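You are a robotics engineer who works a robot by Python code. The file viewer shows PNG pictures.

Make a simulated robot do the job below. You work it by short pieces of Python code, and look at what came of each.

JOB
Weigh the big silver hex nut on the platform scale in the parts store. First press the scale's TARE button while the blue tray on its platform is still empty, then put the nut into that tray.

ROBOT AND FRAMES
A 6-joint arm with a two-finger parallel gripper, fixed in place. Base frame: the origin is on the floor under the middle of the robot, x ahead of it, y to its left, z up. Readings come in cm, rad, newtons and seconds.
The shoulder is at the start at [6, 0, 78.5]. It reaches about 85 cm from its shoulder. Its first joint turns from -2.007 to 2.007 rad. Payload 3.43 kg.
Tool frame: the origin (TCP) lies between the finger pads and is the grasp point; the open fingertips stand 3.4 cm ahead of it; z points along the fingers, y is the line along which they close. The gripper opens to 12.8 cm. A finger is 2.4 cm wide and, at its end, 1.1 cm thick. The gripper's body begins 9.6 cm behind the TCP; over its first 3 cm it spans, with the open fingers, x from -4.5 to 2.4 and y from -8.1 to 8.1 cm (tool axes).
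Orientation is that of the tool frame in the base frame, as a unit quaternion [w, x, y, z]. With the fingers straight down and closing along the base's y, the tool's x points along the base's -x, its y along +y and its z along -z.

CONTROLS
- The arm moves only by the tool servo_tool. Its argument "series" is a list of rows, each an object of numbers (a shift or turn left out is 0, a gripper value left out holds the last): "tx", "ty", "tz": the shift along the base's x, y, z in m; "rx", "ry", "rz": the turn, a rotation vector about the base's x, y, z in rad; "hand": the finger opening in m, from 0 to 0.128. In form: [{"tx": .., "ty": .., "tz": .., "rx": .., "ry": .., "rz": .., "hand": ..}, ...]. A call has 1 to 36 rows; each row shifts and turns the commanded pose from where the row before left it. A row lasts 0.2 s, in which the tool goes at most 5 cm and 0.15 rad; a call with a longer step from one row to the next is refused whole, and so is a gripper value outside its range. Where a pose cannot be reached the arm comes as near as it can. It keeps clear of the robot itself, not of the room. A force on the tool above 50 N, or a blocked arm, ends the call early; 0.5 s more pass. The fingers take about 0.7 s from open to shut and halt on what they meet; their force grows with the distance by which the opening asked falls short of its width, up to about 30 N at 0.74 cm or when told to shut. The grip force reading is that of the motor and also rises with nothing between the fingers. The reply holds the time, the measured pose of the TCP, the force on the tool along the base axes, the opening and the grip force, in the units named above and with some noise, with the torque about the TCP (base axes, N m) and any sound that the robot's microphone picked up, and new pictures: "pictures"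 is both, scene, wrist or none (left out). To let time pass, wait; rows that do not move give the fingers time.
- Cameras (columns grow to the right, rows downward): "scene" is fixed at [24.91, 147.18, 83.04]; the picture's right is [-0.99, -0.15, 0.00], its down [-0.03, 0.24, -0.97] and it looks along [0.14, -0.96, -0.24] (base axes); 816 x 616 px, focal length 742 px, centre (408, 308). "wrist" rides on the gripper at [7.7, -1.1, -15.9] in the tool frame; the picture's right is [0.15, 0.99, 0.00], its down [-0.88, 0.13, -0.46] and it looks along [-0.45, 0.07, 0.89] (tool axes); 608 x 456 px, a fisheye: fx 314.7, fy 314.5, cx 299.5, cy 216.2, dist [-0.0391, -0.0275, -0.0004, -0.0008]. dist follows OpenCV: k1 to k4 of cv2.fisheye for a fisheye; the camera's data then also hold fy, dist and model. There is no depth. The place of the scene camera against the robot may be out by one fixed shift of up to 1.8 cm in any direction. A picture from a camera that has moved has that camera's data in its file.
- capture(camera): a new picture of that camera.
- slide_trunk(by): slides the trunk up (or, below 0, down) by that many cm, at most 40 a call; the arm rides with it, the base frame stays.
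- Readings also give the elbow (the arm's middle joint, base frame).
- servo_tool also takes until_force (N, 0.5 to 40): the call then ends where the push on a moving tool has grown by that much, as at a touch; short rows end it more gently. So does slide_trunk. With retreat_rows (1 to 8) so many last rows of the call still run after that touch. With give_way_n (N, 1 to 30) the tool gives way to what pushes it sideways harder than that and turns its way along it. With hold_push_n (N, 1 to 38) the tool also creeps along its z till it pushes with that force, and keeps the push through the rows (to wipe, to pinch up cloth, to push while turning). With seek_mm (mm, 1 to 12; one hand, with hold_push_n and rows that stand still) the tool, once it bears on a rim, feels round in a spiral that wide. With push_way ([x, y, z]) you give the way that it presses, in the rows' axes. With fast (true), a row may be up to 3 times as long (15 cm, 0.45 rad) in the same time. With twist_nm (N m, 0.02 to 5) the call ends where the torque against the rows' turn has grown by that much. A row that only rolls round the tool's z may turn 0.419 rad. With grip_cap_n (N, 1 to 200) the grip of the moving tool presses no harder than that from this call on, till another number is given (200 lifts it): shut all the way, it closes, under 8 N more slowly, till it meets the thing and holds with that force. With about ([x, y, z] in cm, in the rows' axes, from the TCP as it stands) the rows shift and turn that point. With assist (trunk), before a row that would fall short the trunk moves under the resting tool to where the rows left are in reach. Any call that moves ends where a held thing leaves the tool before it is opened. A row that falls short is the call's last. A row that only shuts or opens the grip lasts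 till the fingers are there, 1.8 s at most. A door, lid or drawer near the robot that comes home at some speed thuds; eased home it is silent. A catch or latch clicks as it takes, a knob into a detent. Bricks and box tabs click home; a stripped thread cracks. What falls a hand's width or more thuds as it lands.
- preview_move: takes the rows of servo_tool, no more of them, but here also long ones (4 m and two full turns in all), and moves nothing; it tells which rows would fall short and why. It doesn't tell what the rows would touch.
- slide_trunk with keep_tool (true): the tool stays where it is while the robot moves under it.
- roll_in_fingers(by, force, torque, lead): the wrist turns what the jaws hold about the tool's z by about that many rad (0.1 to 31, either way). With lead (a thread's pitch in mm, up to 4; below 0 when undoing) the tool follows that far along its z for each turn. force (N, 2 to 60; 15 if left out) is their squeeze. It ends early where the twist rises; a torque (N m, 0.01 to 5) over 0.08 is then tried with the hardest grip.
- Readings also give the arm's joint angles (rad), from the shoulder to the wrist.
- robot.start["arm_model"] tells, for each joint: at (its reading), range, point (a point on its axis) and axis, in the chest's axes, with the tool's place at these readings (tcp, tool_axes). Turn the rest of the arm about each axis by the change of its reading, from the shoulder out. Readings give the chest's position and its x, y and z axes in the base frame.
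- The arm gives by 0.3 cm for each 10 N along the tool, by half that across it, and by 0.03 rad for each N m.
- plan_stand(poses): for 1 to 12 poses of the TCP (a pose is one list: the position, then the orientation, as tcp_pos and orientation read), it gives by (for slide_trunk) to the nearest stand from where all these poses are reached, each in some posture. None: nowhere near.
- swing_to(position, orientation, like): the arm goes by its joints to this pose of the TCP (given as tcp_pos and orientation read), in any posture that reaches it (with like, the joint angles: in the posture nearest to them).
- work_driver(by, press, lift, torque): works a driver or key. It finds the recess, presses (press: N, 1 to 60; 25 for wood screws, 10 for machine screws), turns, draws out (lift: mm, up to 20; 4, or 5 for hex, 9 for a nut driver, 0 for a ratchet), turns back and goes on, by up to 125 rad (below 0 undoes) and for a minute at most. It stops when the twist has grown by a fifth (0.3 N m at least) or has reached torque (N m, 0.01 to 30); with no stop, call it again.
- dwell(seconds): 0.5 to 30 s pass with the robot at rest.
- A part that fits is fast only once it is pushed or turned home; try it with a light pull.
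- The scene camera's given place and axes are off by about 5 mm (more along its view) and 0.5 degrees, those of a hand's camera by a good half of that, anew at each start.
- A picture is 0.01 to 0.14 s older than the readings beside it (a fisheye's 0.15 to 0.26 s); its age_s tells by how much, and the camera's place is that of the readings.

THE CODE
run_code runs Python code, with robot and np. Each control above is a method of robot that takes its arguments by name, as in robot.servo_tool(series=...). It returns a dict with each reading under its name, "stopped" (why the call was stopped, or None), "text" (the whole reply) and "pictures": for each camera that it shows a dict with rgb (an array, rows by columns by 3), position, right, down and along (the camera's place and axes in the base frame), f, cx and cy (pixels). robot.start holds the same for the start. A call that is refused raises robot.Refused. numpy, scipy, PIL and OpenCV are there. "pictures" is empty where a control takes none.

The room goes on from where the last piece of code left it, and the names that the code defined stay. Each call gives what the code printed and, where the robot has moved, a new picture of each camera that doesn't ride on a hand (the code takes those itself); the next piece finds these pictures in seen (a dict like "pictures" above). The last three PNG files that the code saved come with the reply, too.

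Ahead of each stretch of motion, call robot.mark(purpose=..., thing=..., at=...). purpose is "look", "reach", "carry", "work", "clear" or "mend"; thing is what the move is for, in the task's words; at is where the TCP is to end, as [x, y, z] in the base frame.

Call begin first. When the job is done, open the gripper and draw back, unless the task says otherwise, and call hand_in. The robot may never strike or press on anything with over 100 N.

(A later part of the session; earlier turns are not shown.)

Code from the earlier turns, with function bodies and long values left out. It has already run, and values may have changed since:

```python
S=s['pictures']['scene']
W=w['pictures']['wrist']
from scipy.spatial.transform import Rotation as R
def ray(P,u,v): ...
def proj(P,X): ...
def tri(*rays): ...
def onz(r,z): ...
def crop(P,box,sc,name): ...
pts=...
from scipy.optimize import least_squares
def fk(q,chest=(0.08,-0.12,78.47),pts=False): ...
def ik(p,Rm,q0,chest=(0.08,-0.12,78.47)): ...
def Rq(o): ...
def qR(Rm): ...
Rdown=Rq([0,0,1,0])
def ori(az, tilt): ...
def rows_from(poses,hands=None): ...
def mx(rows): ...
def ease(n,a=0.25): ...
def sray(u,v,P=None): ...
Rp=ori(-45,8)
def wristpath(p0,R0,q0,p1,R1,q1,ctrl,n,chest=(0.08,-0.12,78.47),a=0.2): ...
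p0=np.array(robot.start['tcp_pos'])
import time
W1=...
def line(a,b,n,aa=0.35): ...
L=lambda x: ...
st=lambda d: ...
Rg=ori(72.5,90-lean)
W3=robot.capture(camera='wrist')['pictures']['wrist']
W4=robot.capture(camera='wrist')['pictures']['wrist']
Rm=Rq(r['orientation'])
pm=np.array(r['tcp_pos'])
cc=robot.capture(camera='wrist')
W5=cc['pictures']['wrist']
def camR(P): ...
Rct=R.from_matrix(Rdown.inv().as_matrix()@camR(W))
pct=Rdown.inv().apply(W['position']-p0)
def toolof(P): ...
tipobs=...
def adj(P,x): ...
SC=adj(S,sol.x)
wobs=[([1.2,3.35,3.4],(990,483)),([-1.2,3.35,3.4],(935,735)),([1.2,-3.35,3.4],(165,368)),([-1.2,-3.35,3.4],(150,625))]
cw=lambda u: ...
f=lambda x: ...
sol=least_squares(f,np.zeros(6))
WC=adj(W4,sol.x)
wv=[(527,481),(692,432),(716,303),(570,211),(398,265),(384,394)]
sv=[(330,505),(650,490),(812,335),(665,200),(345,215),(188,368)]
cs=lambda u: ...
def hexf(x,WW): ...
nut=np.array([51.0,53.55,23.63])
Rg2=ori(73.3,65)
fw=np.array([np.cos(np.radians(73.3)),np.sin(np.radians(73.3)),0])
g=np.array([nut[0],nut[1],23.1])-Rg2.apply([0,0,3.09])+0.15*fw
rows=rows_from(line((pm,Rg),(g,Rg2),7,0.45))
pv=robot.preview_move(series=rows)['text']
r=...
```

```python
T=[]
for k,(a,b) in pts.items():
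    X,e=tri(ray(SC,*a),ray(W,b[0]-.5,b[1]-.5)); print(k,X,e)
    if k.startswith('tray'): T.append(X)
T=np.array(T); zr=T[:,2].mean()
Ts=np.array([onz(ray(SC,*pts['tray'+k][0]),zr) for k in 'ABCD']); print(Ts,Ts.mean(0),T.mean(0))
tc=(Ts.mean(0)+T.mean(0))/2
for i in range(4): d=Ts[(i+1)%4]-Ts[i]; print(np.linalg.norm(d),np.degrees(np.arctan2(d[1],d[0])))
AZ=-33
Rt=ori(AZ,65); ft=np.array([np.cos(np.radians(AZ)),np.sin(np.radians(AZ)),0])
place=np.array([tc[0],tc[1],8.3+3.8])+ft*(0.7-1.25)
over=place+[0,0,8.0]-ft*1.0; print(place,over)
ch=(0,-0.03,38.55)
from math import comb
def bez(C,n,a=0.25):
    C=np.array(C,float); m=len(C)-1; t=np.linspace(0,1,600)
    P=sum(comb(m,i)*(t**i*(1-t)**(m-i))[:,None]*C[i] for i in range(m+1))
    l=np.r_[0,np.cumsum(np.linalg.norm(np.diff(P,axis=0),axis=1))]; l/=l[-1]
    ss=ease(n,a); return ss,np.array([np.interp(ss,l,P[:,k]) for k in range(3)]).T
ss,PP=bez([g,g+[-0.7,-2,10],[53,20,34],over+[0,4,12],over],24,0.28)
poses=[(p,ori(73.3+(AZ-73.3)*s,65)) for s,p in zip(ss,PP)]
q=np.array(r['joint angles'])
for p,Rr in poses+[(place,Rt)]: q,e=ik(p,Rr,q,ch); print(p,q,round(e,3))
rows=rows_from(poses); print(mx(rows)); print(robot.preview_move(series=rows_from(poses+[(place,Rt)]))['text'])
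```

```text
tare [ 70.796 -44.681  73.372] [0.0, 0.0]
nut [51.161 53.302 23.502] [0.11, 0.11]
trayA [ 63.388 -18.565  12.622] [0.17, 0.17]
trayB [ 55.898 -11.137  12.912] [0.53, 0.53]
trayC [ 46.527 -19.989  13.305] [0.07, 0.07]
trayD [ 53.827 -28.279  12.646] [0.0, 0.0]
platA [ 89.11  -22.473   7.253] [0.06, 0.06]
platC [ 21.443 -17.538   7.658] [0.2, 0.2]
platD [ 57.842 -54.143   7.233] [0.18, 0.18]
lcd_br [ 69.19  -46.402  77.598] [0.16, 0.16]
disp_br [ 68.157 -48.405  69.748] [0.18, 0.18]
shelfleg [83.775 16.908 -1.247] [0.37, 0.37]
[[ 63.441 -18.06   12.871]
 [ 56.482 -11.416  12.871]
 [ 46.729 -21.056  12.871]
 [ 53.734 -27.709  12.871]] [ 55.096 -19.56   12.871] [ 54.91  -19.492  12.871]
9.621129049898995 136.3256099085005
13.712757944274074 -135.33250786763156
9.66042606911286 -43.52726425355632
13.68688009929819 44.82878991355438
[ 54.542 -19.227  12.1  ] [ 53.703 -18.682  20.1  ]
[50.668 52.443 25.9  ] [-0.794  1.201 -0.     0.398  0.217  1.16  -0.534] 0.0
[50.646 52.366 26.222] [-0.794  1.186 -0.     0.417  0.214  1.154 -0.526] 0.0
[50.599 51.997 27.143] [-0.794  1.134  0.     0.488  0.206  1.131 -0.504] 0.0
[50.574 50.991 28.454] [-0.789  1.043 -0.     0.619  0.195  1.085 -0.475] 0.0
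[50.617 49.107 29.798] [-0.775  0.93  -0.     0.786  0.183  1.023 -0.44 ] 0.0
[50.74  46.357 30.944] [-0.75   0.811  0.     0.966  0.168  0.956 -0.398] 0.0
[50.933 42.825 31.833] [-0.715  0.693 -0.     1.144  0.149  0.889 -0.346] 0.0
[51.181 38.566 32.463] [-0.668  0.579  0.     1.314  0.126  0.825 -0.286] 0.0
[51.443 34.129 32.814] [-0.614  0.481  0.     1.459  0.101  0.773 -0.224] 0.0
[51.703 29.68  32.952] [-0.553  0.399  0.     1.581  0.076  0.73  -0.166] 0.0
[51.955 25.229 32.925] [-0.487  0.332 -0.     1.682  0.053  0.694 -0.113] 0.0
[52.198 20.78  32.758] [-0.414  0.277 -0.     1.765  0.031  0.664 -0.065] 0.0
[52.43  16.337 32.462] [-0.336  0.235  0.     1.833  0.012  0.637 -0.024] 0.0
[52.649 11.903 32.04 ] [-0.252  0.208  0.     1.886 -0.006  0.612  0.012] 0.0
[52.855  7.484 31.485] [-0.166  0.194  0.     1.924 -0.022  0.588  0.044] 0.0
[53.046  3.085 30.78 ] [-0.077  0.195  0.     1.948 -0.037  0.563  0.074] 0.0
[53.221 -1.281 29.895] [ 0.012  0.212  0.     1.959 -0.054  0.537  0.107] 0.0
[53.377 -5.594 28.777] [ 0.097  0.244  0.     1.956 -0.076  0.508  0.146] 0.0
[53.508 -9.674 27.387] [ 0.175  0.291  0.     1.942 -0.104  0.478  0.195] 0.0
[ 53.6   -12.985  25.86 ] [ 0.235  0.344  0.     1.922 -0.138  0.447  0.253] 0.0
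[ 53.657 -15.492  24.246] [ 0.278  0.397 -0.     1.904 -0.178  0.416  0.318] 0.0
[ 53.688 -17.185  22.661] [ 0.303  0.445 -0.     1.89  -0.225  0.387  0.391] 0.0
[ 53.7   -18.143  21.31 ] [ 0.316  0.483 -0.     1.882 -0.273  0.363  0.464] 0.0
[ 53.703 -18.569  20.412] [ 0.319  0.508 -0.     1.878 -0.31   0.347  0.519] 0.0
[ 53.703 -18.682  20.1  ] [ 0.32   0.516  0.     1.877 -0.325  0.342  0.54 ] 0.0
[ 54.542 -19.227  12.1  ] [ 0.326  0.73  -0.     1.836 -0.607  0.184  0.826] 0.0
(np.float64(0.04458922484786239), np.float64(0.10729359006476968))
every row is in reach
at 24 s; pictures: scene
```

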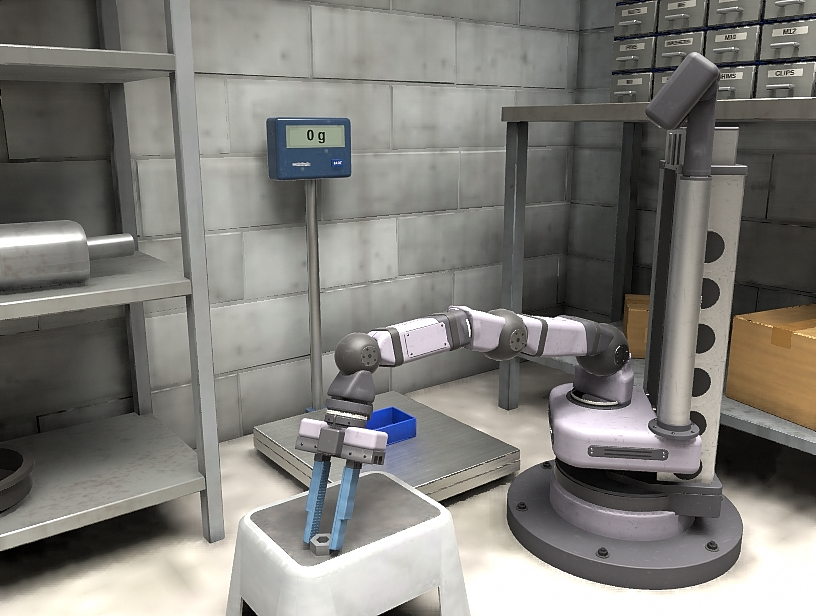

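```python
robot.mark(purpose='carry',thing='the big silver hex nut',at=L(over))
r=robot.servo_tool(series=rows); print(r['text'])
time.sleep(0.3)
W7=robot.capture(camera='wrist')['pictures']['wrist']; S7=robot.capture(camera='scene')['pictures']['scene']
crop(W7,(0,0,608,456),2,'w7.png'); crop(S7,(330,360,440,460),10,'s7c.png')
```

```text
time: 29.0
tcp_pos: [53.77, -18.91, 19.9]
orientation: [0.205, 0.278, 0.936, -0.062]
ft_force: [0.4, 0.2, 0.2]
wrist_torque: [-0.04, 0.03, 0.02]
grip_width: 3.24
finger_force: 29.9
joint angles: [0.326, 0.524, 0.0, 1.868, -0.316, 0.346, 0.527]
elbow: [22.93, -5.83, 62.64]
joints allow a turn about the tool's z of: [2.443, -3.491]
trunk travel left (down, up): [-6.5, 92.5]
chest position: [0.0, -0.03, 38.55]
chest axes: [[1.0, 0.0, -0.0001], [0.0, 1.0, 0.0], [0.0001, 0.0, 1.0]]
at 29 s; pictures: scene, w7.png, s7c.png
```

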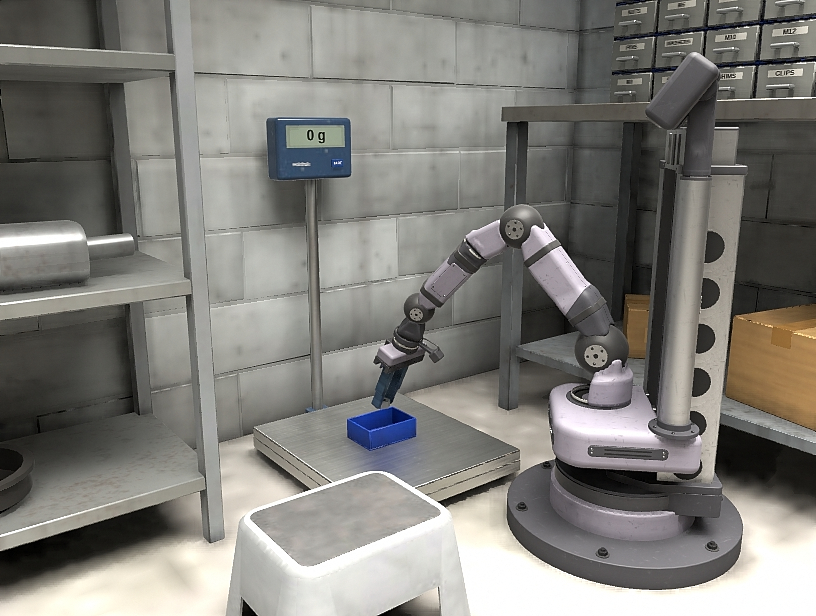

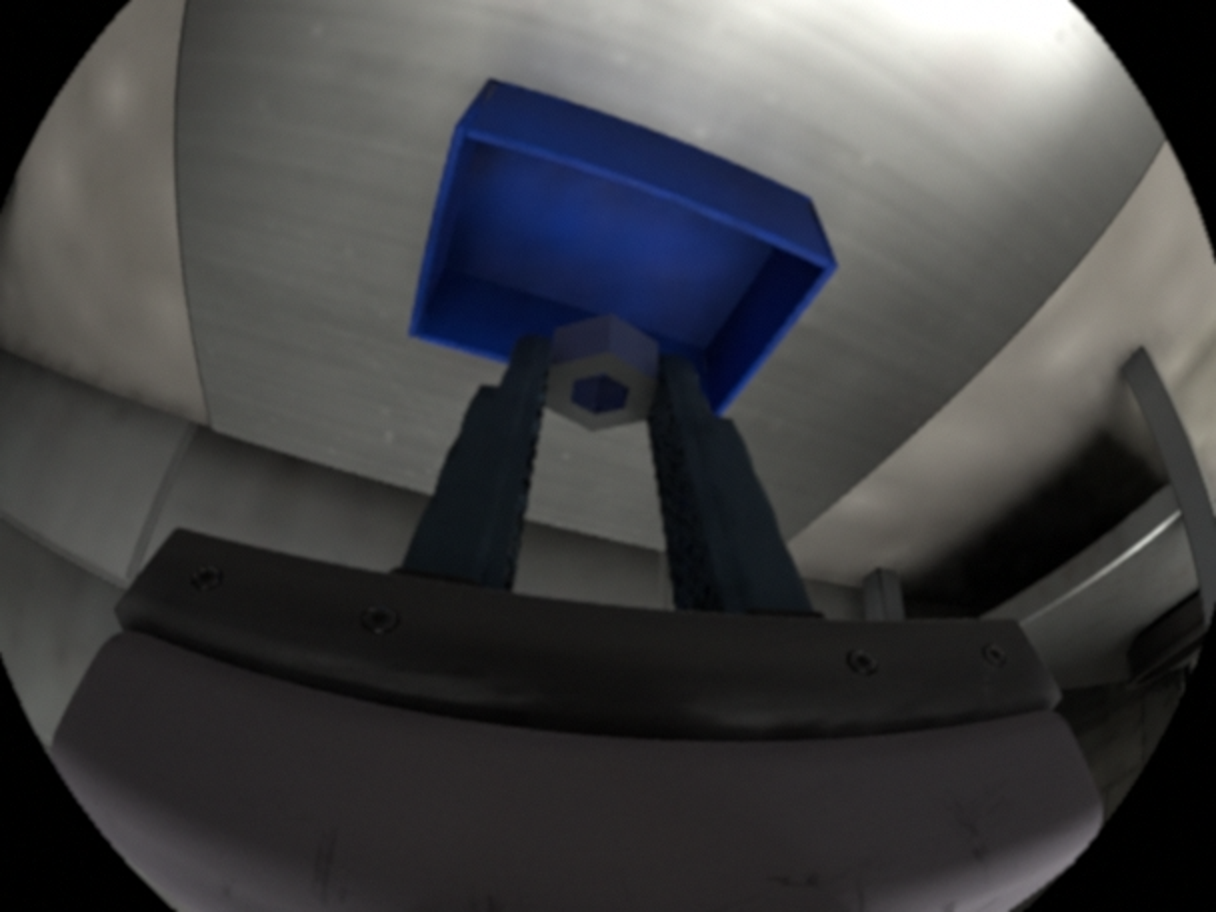

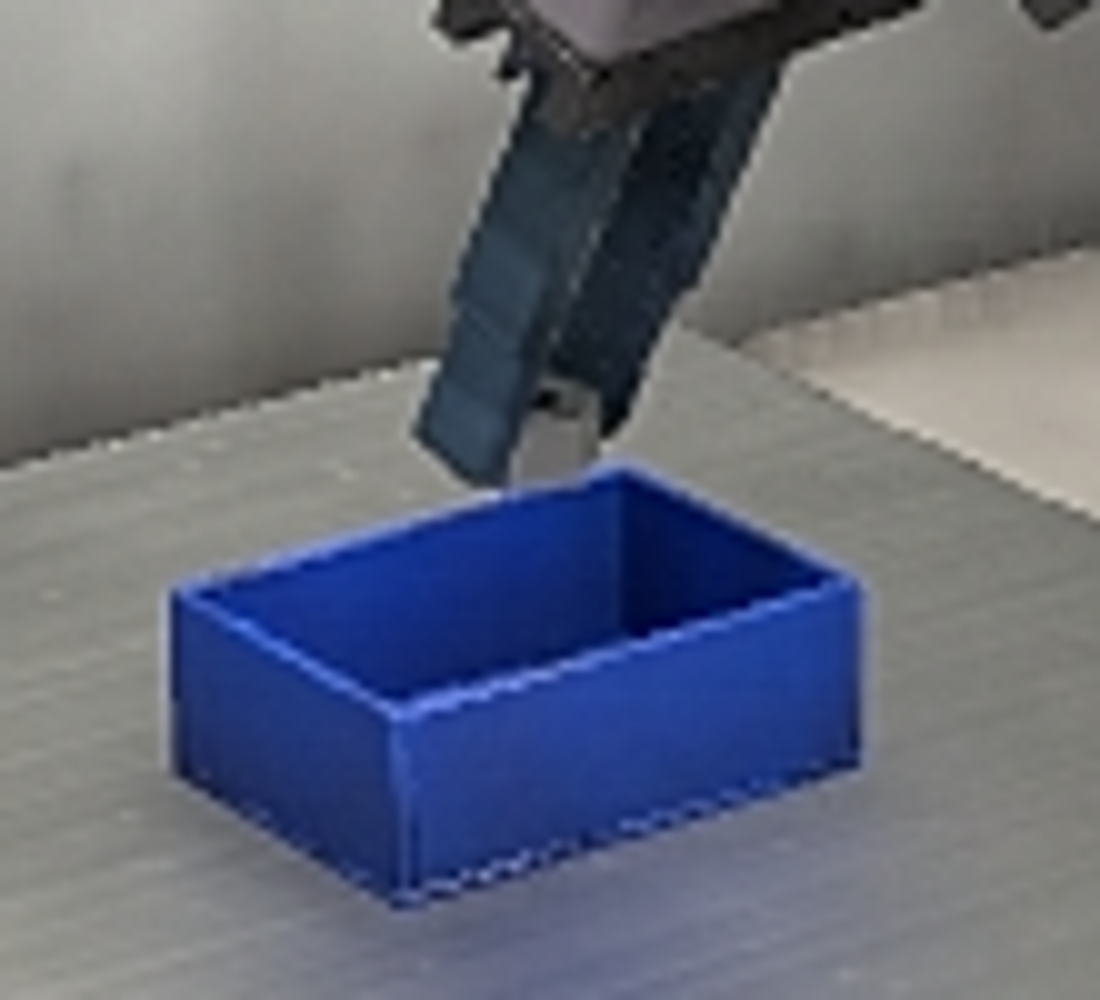

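```python
c7=lambda u:np.array(u)/10+[330,360]; w7=lambda u:np.array(u)/2-.5
ob={'A':((170,592),(719,417)),'B':((400,718),(837,265)),'C':((863,580),(455,127)),'D':((622,465),(409,335)),'Bb':((402,908),(811,198)),'Cb':((861,768),(492,78))}
X={}
for k,(a,b) in ob.items(): X[k],e=tri(ray(SC,*c7(a)),ray(W7,*w7(b))); print(k,X[k],e)
tc=np.mean([X[k] for k in 'ABCD'],0); print(tc)
```

```text
A [ 63.393 -18.032  12.673] [0.18, 0.18]
B [ 56.378 -11.158  12.796] [0.07, 0.07]
C [ 46.488 -21.111  12.797] [0.24, 0.24]
D [ 53.779 -28.679  12.397] [0.24, 0.24]
Bb [ 56.355 -11.152   7.952] [0.11, 0.11]
Cb [ 46.506 -20.912   7.912] [0.23, 0.23]
[ 55.009 -19.745  12.666]
at 29 s; pictures: none, as the robot has not moved
```

```python
pm=np.array(r['tcp_pos'])
place=np.array([tc[0],tc[1],12.0])-0.6*ft
robot.mark(purpose='carry',thing='the big silver hex nut',at=L(place))
r=robot.servo_tool(series=rows_from(line((pm,Rt),(place+[0,0,0.9],Rt),6,0.4))); print(r['tcp_pos'],r['ft_force'],r['stopped'])
if r['stopped'] is None and np.linalg.norm(r['ft_force'])<4:
    r=robot.servo_tool(series=[{'tz':-0.0015}]*13,until_force=2.5); print(r['text'])
W8=robot.capture(camera='wrist')['pictures']['wrist']; crop(W8,(0,0,608,456),2,'w8.png')
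```

```text
[54.68, -19.34, 12.97] [0.2, 0.4, -0.7] None
time: 32.6
tcp_pos: [54.53, -19.28, 12.26]
orientation: [0.205, 0.278, 0.937, -0.062]
ft_force: [0.0, 0.0, -0.5]
wrist_torque: [0.03, -0.02, 0.02]
grip_width: 3.24
finger_force: 30.0
joint angles: [0.33, 0.728, 0.0, 1.829, -0.572, 0.194, 0.789]
elbow: [27.04, -7.43, 58.33]
joints allow a turn about the tool's z of: [2.269, -3.84]
trunk travel left (down, up): [-6.6, 92.4]
chest position: [0.0, -0.03, 38.55]
chest axes: [[1.0, 0.0, 0.0], [0.0, 1.0, 0.0], [0.0, 0.0, 1.0]]
stopped in row 7: the force on the tool changed by as much as was asked; the commanded pose now lies on the row's line, as far along as the tool got
at 33 s; pictures: scene, w8.png
```

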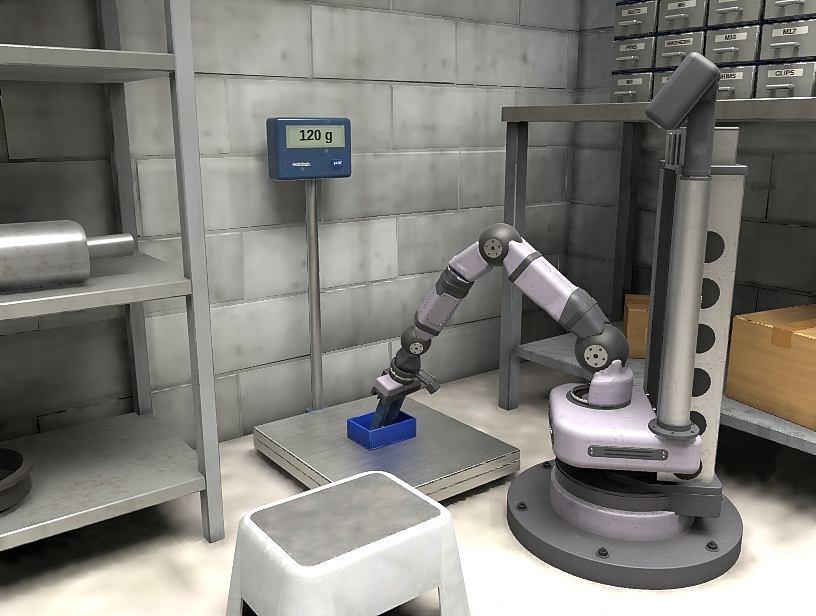

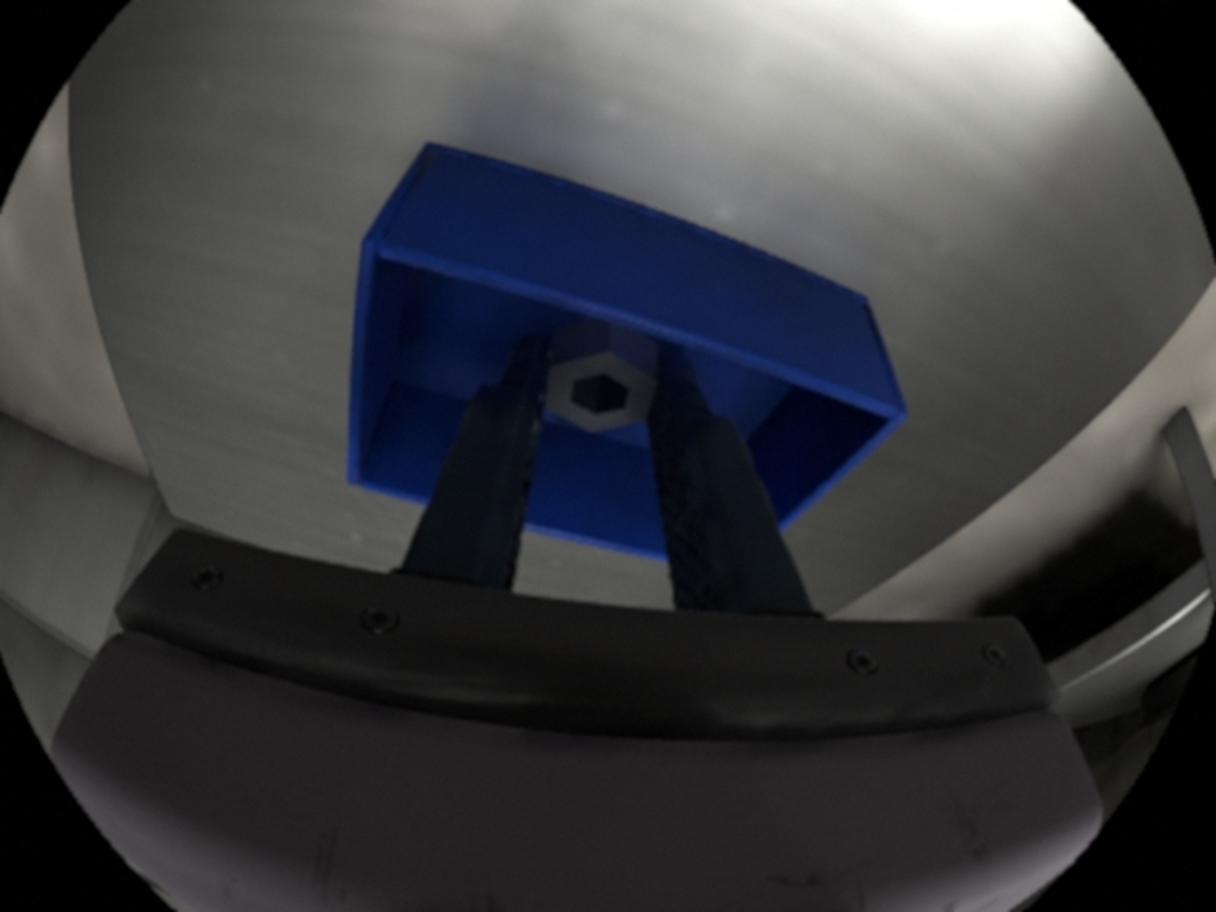

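```python
pm=np.array(r['tcp_pos']); up=pm+[0,0,18]-ft*3
robot.mark(purpose='clear',thing='the big silver hex nut',at=L(up))
r=robot.servo_tool(series=[{'hand':0.052}]+rows_from(line((pm,Rt),(up,Rt),9,0.4))); print(r['text'])
r=robot.dwell(seconds=2.5)
W9=robot.capture(camera='wrist')['pictures']['wrist']; crop(W9,(0,0,608,456),2,'w9.png')
S9=robot.capture(camera='scene')['pictures']['scene']; crop(S9,(250,100,420,210),5,'s9.png')
```

```text
time: 35.1
tcp_pos: [52.15, -17.72, 30.39]
orientation: [0.208, 0.277, 0.936, -0.062]
ft_force: [0.1, -0.3, -0.1]
wrist_torque: [-0.02, 0.0, 0.02]
grip_width: 5.14
finger_force: 0.1
joint angles: [0.311, 0.278, 0.0, 1.852, -0.201, 0.6, 0.408]
elbow: [16.81, -3.34, 66.25]
joints allow a turn about the tool's z of: [2.618, -3.316]
trunk travel left (down, up): [-6.6, 92.4]
chest position: [0.0, -0.03, 38.55]
chest axes: [[1.0, 0.0, 0.0001], [0.0, 1.0, 0.0], [-0.0001, 0.0, 1.0]]
at 38 s; pictures: scene, w9.png, s9.png
```

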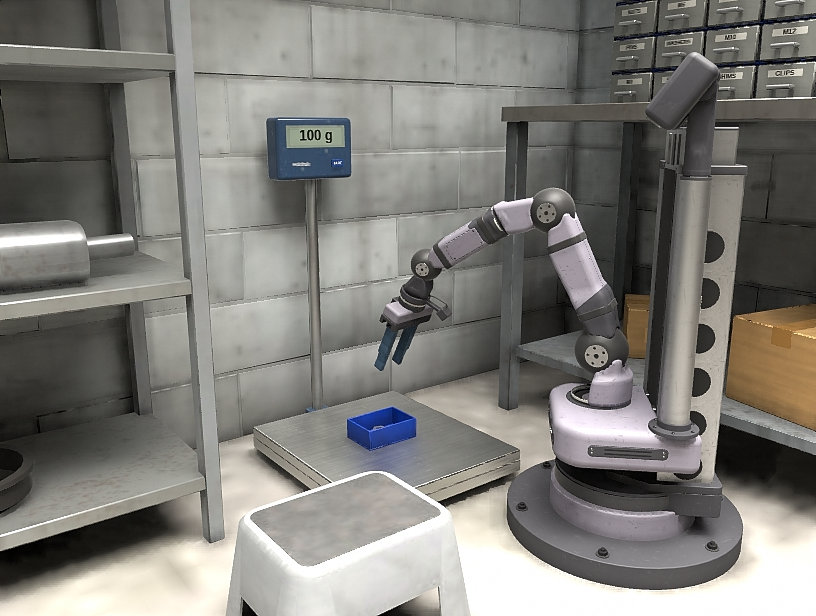

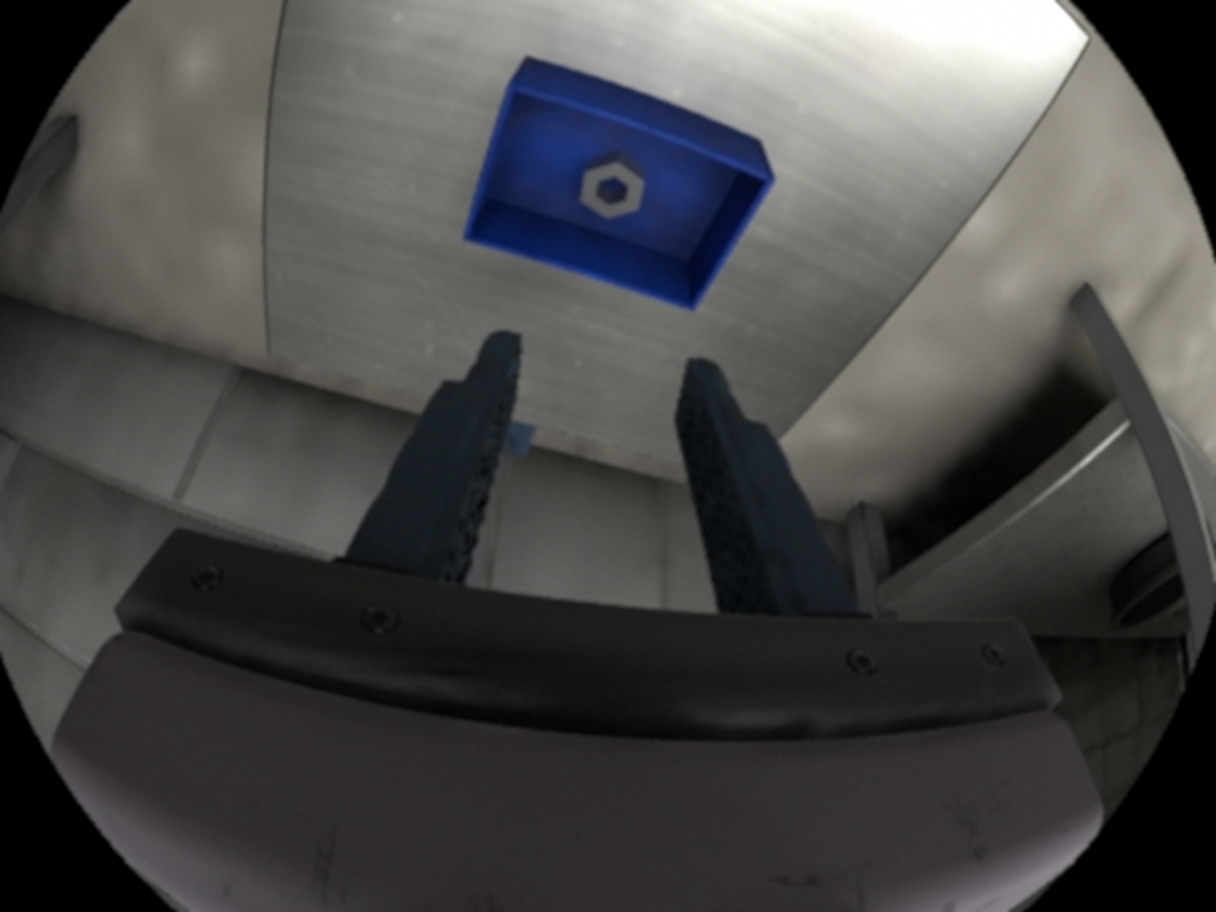

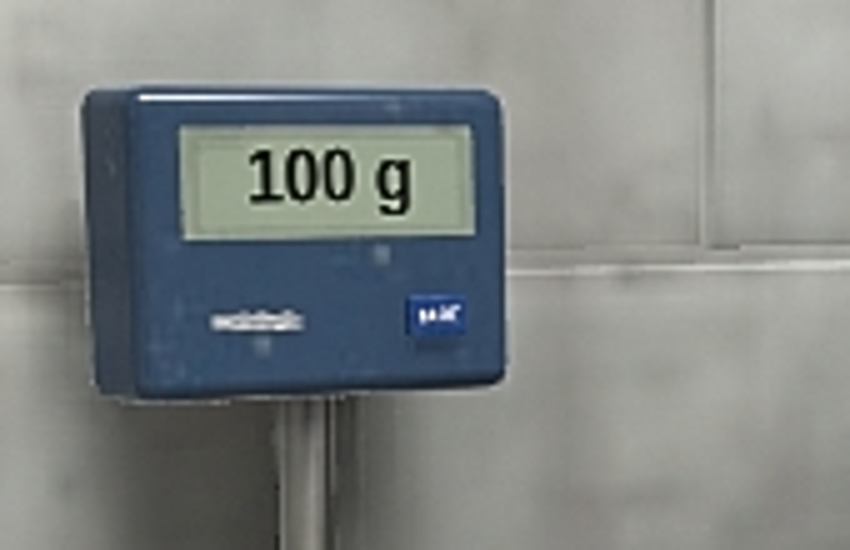

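Request:
hand_in()

```text
Handed in.
```

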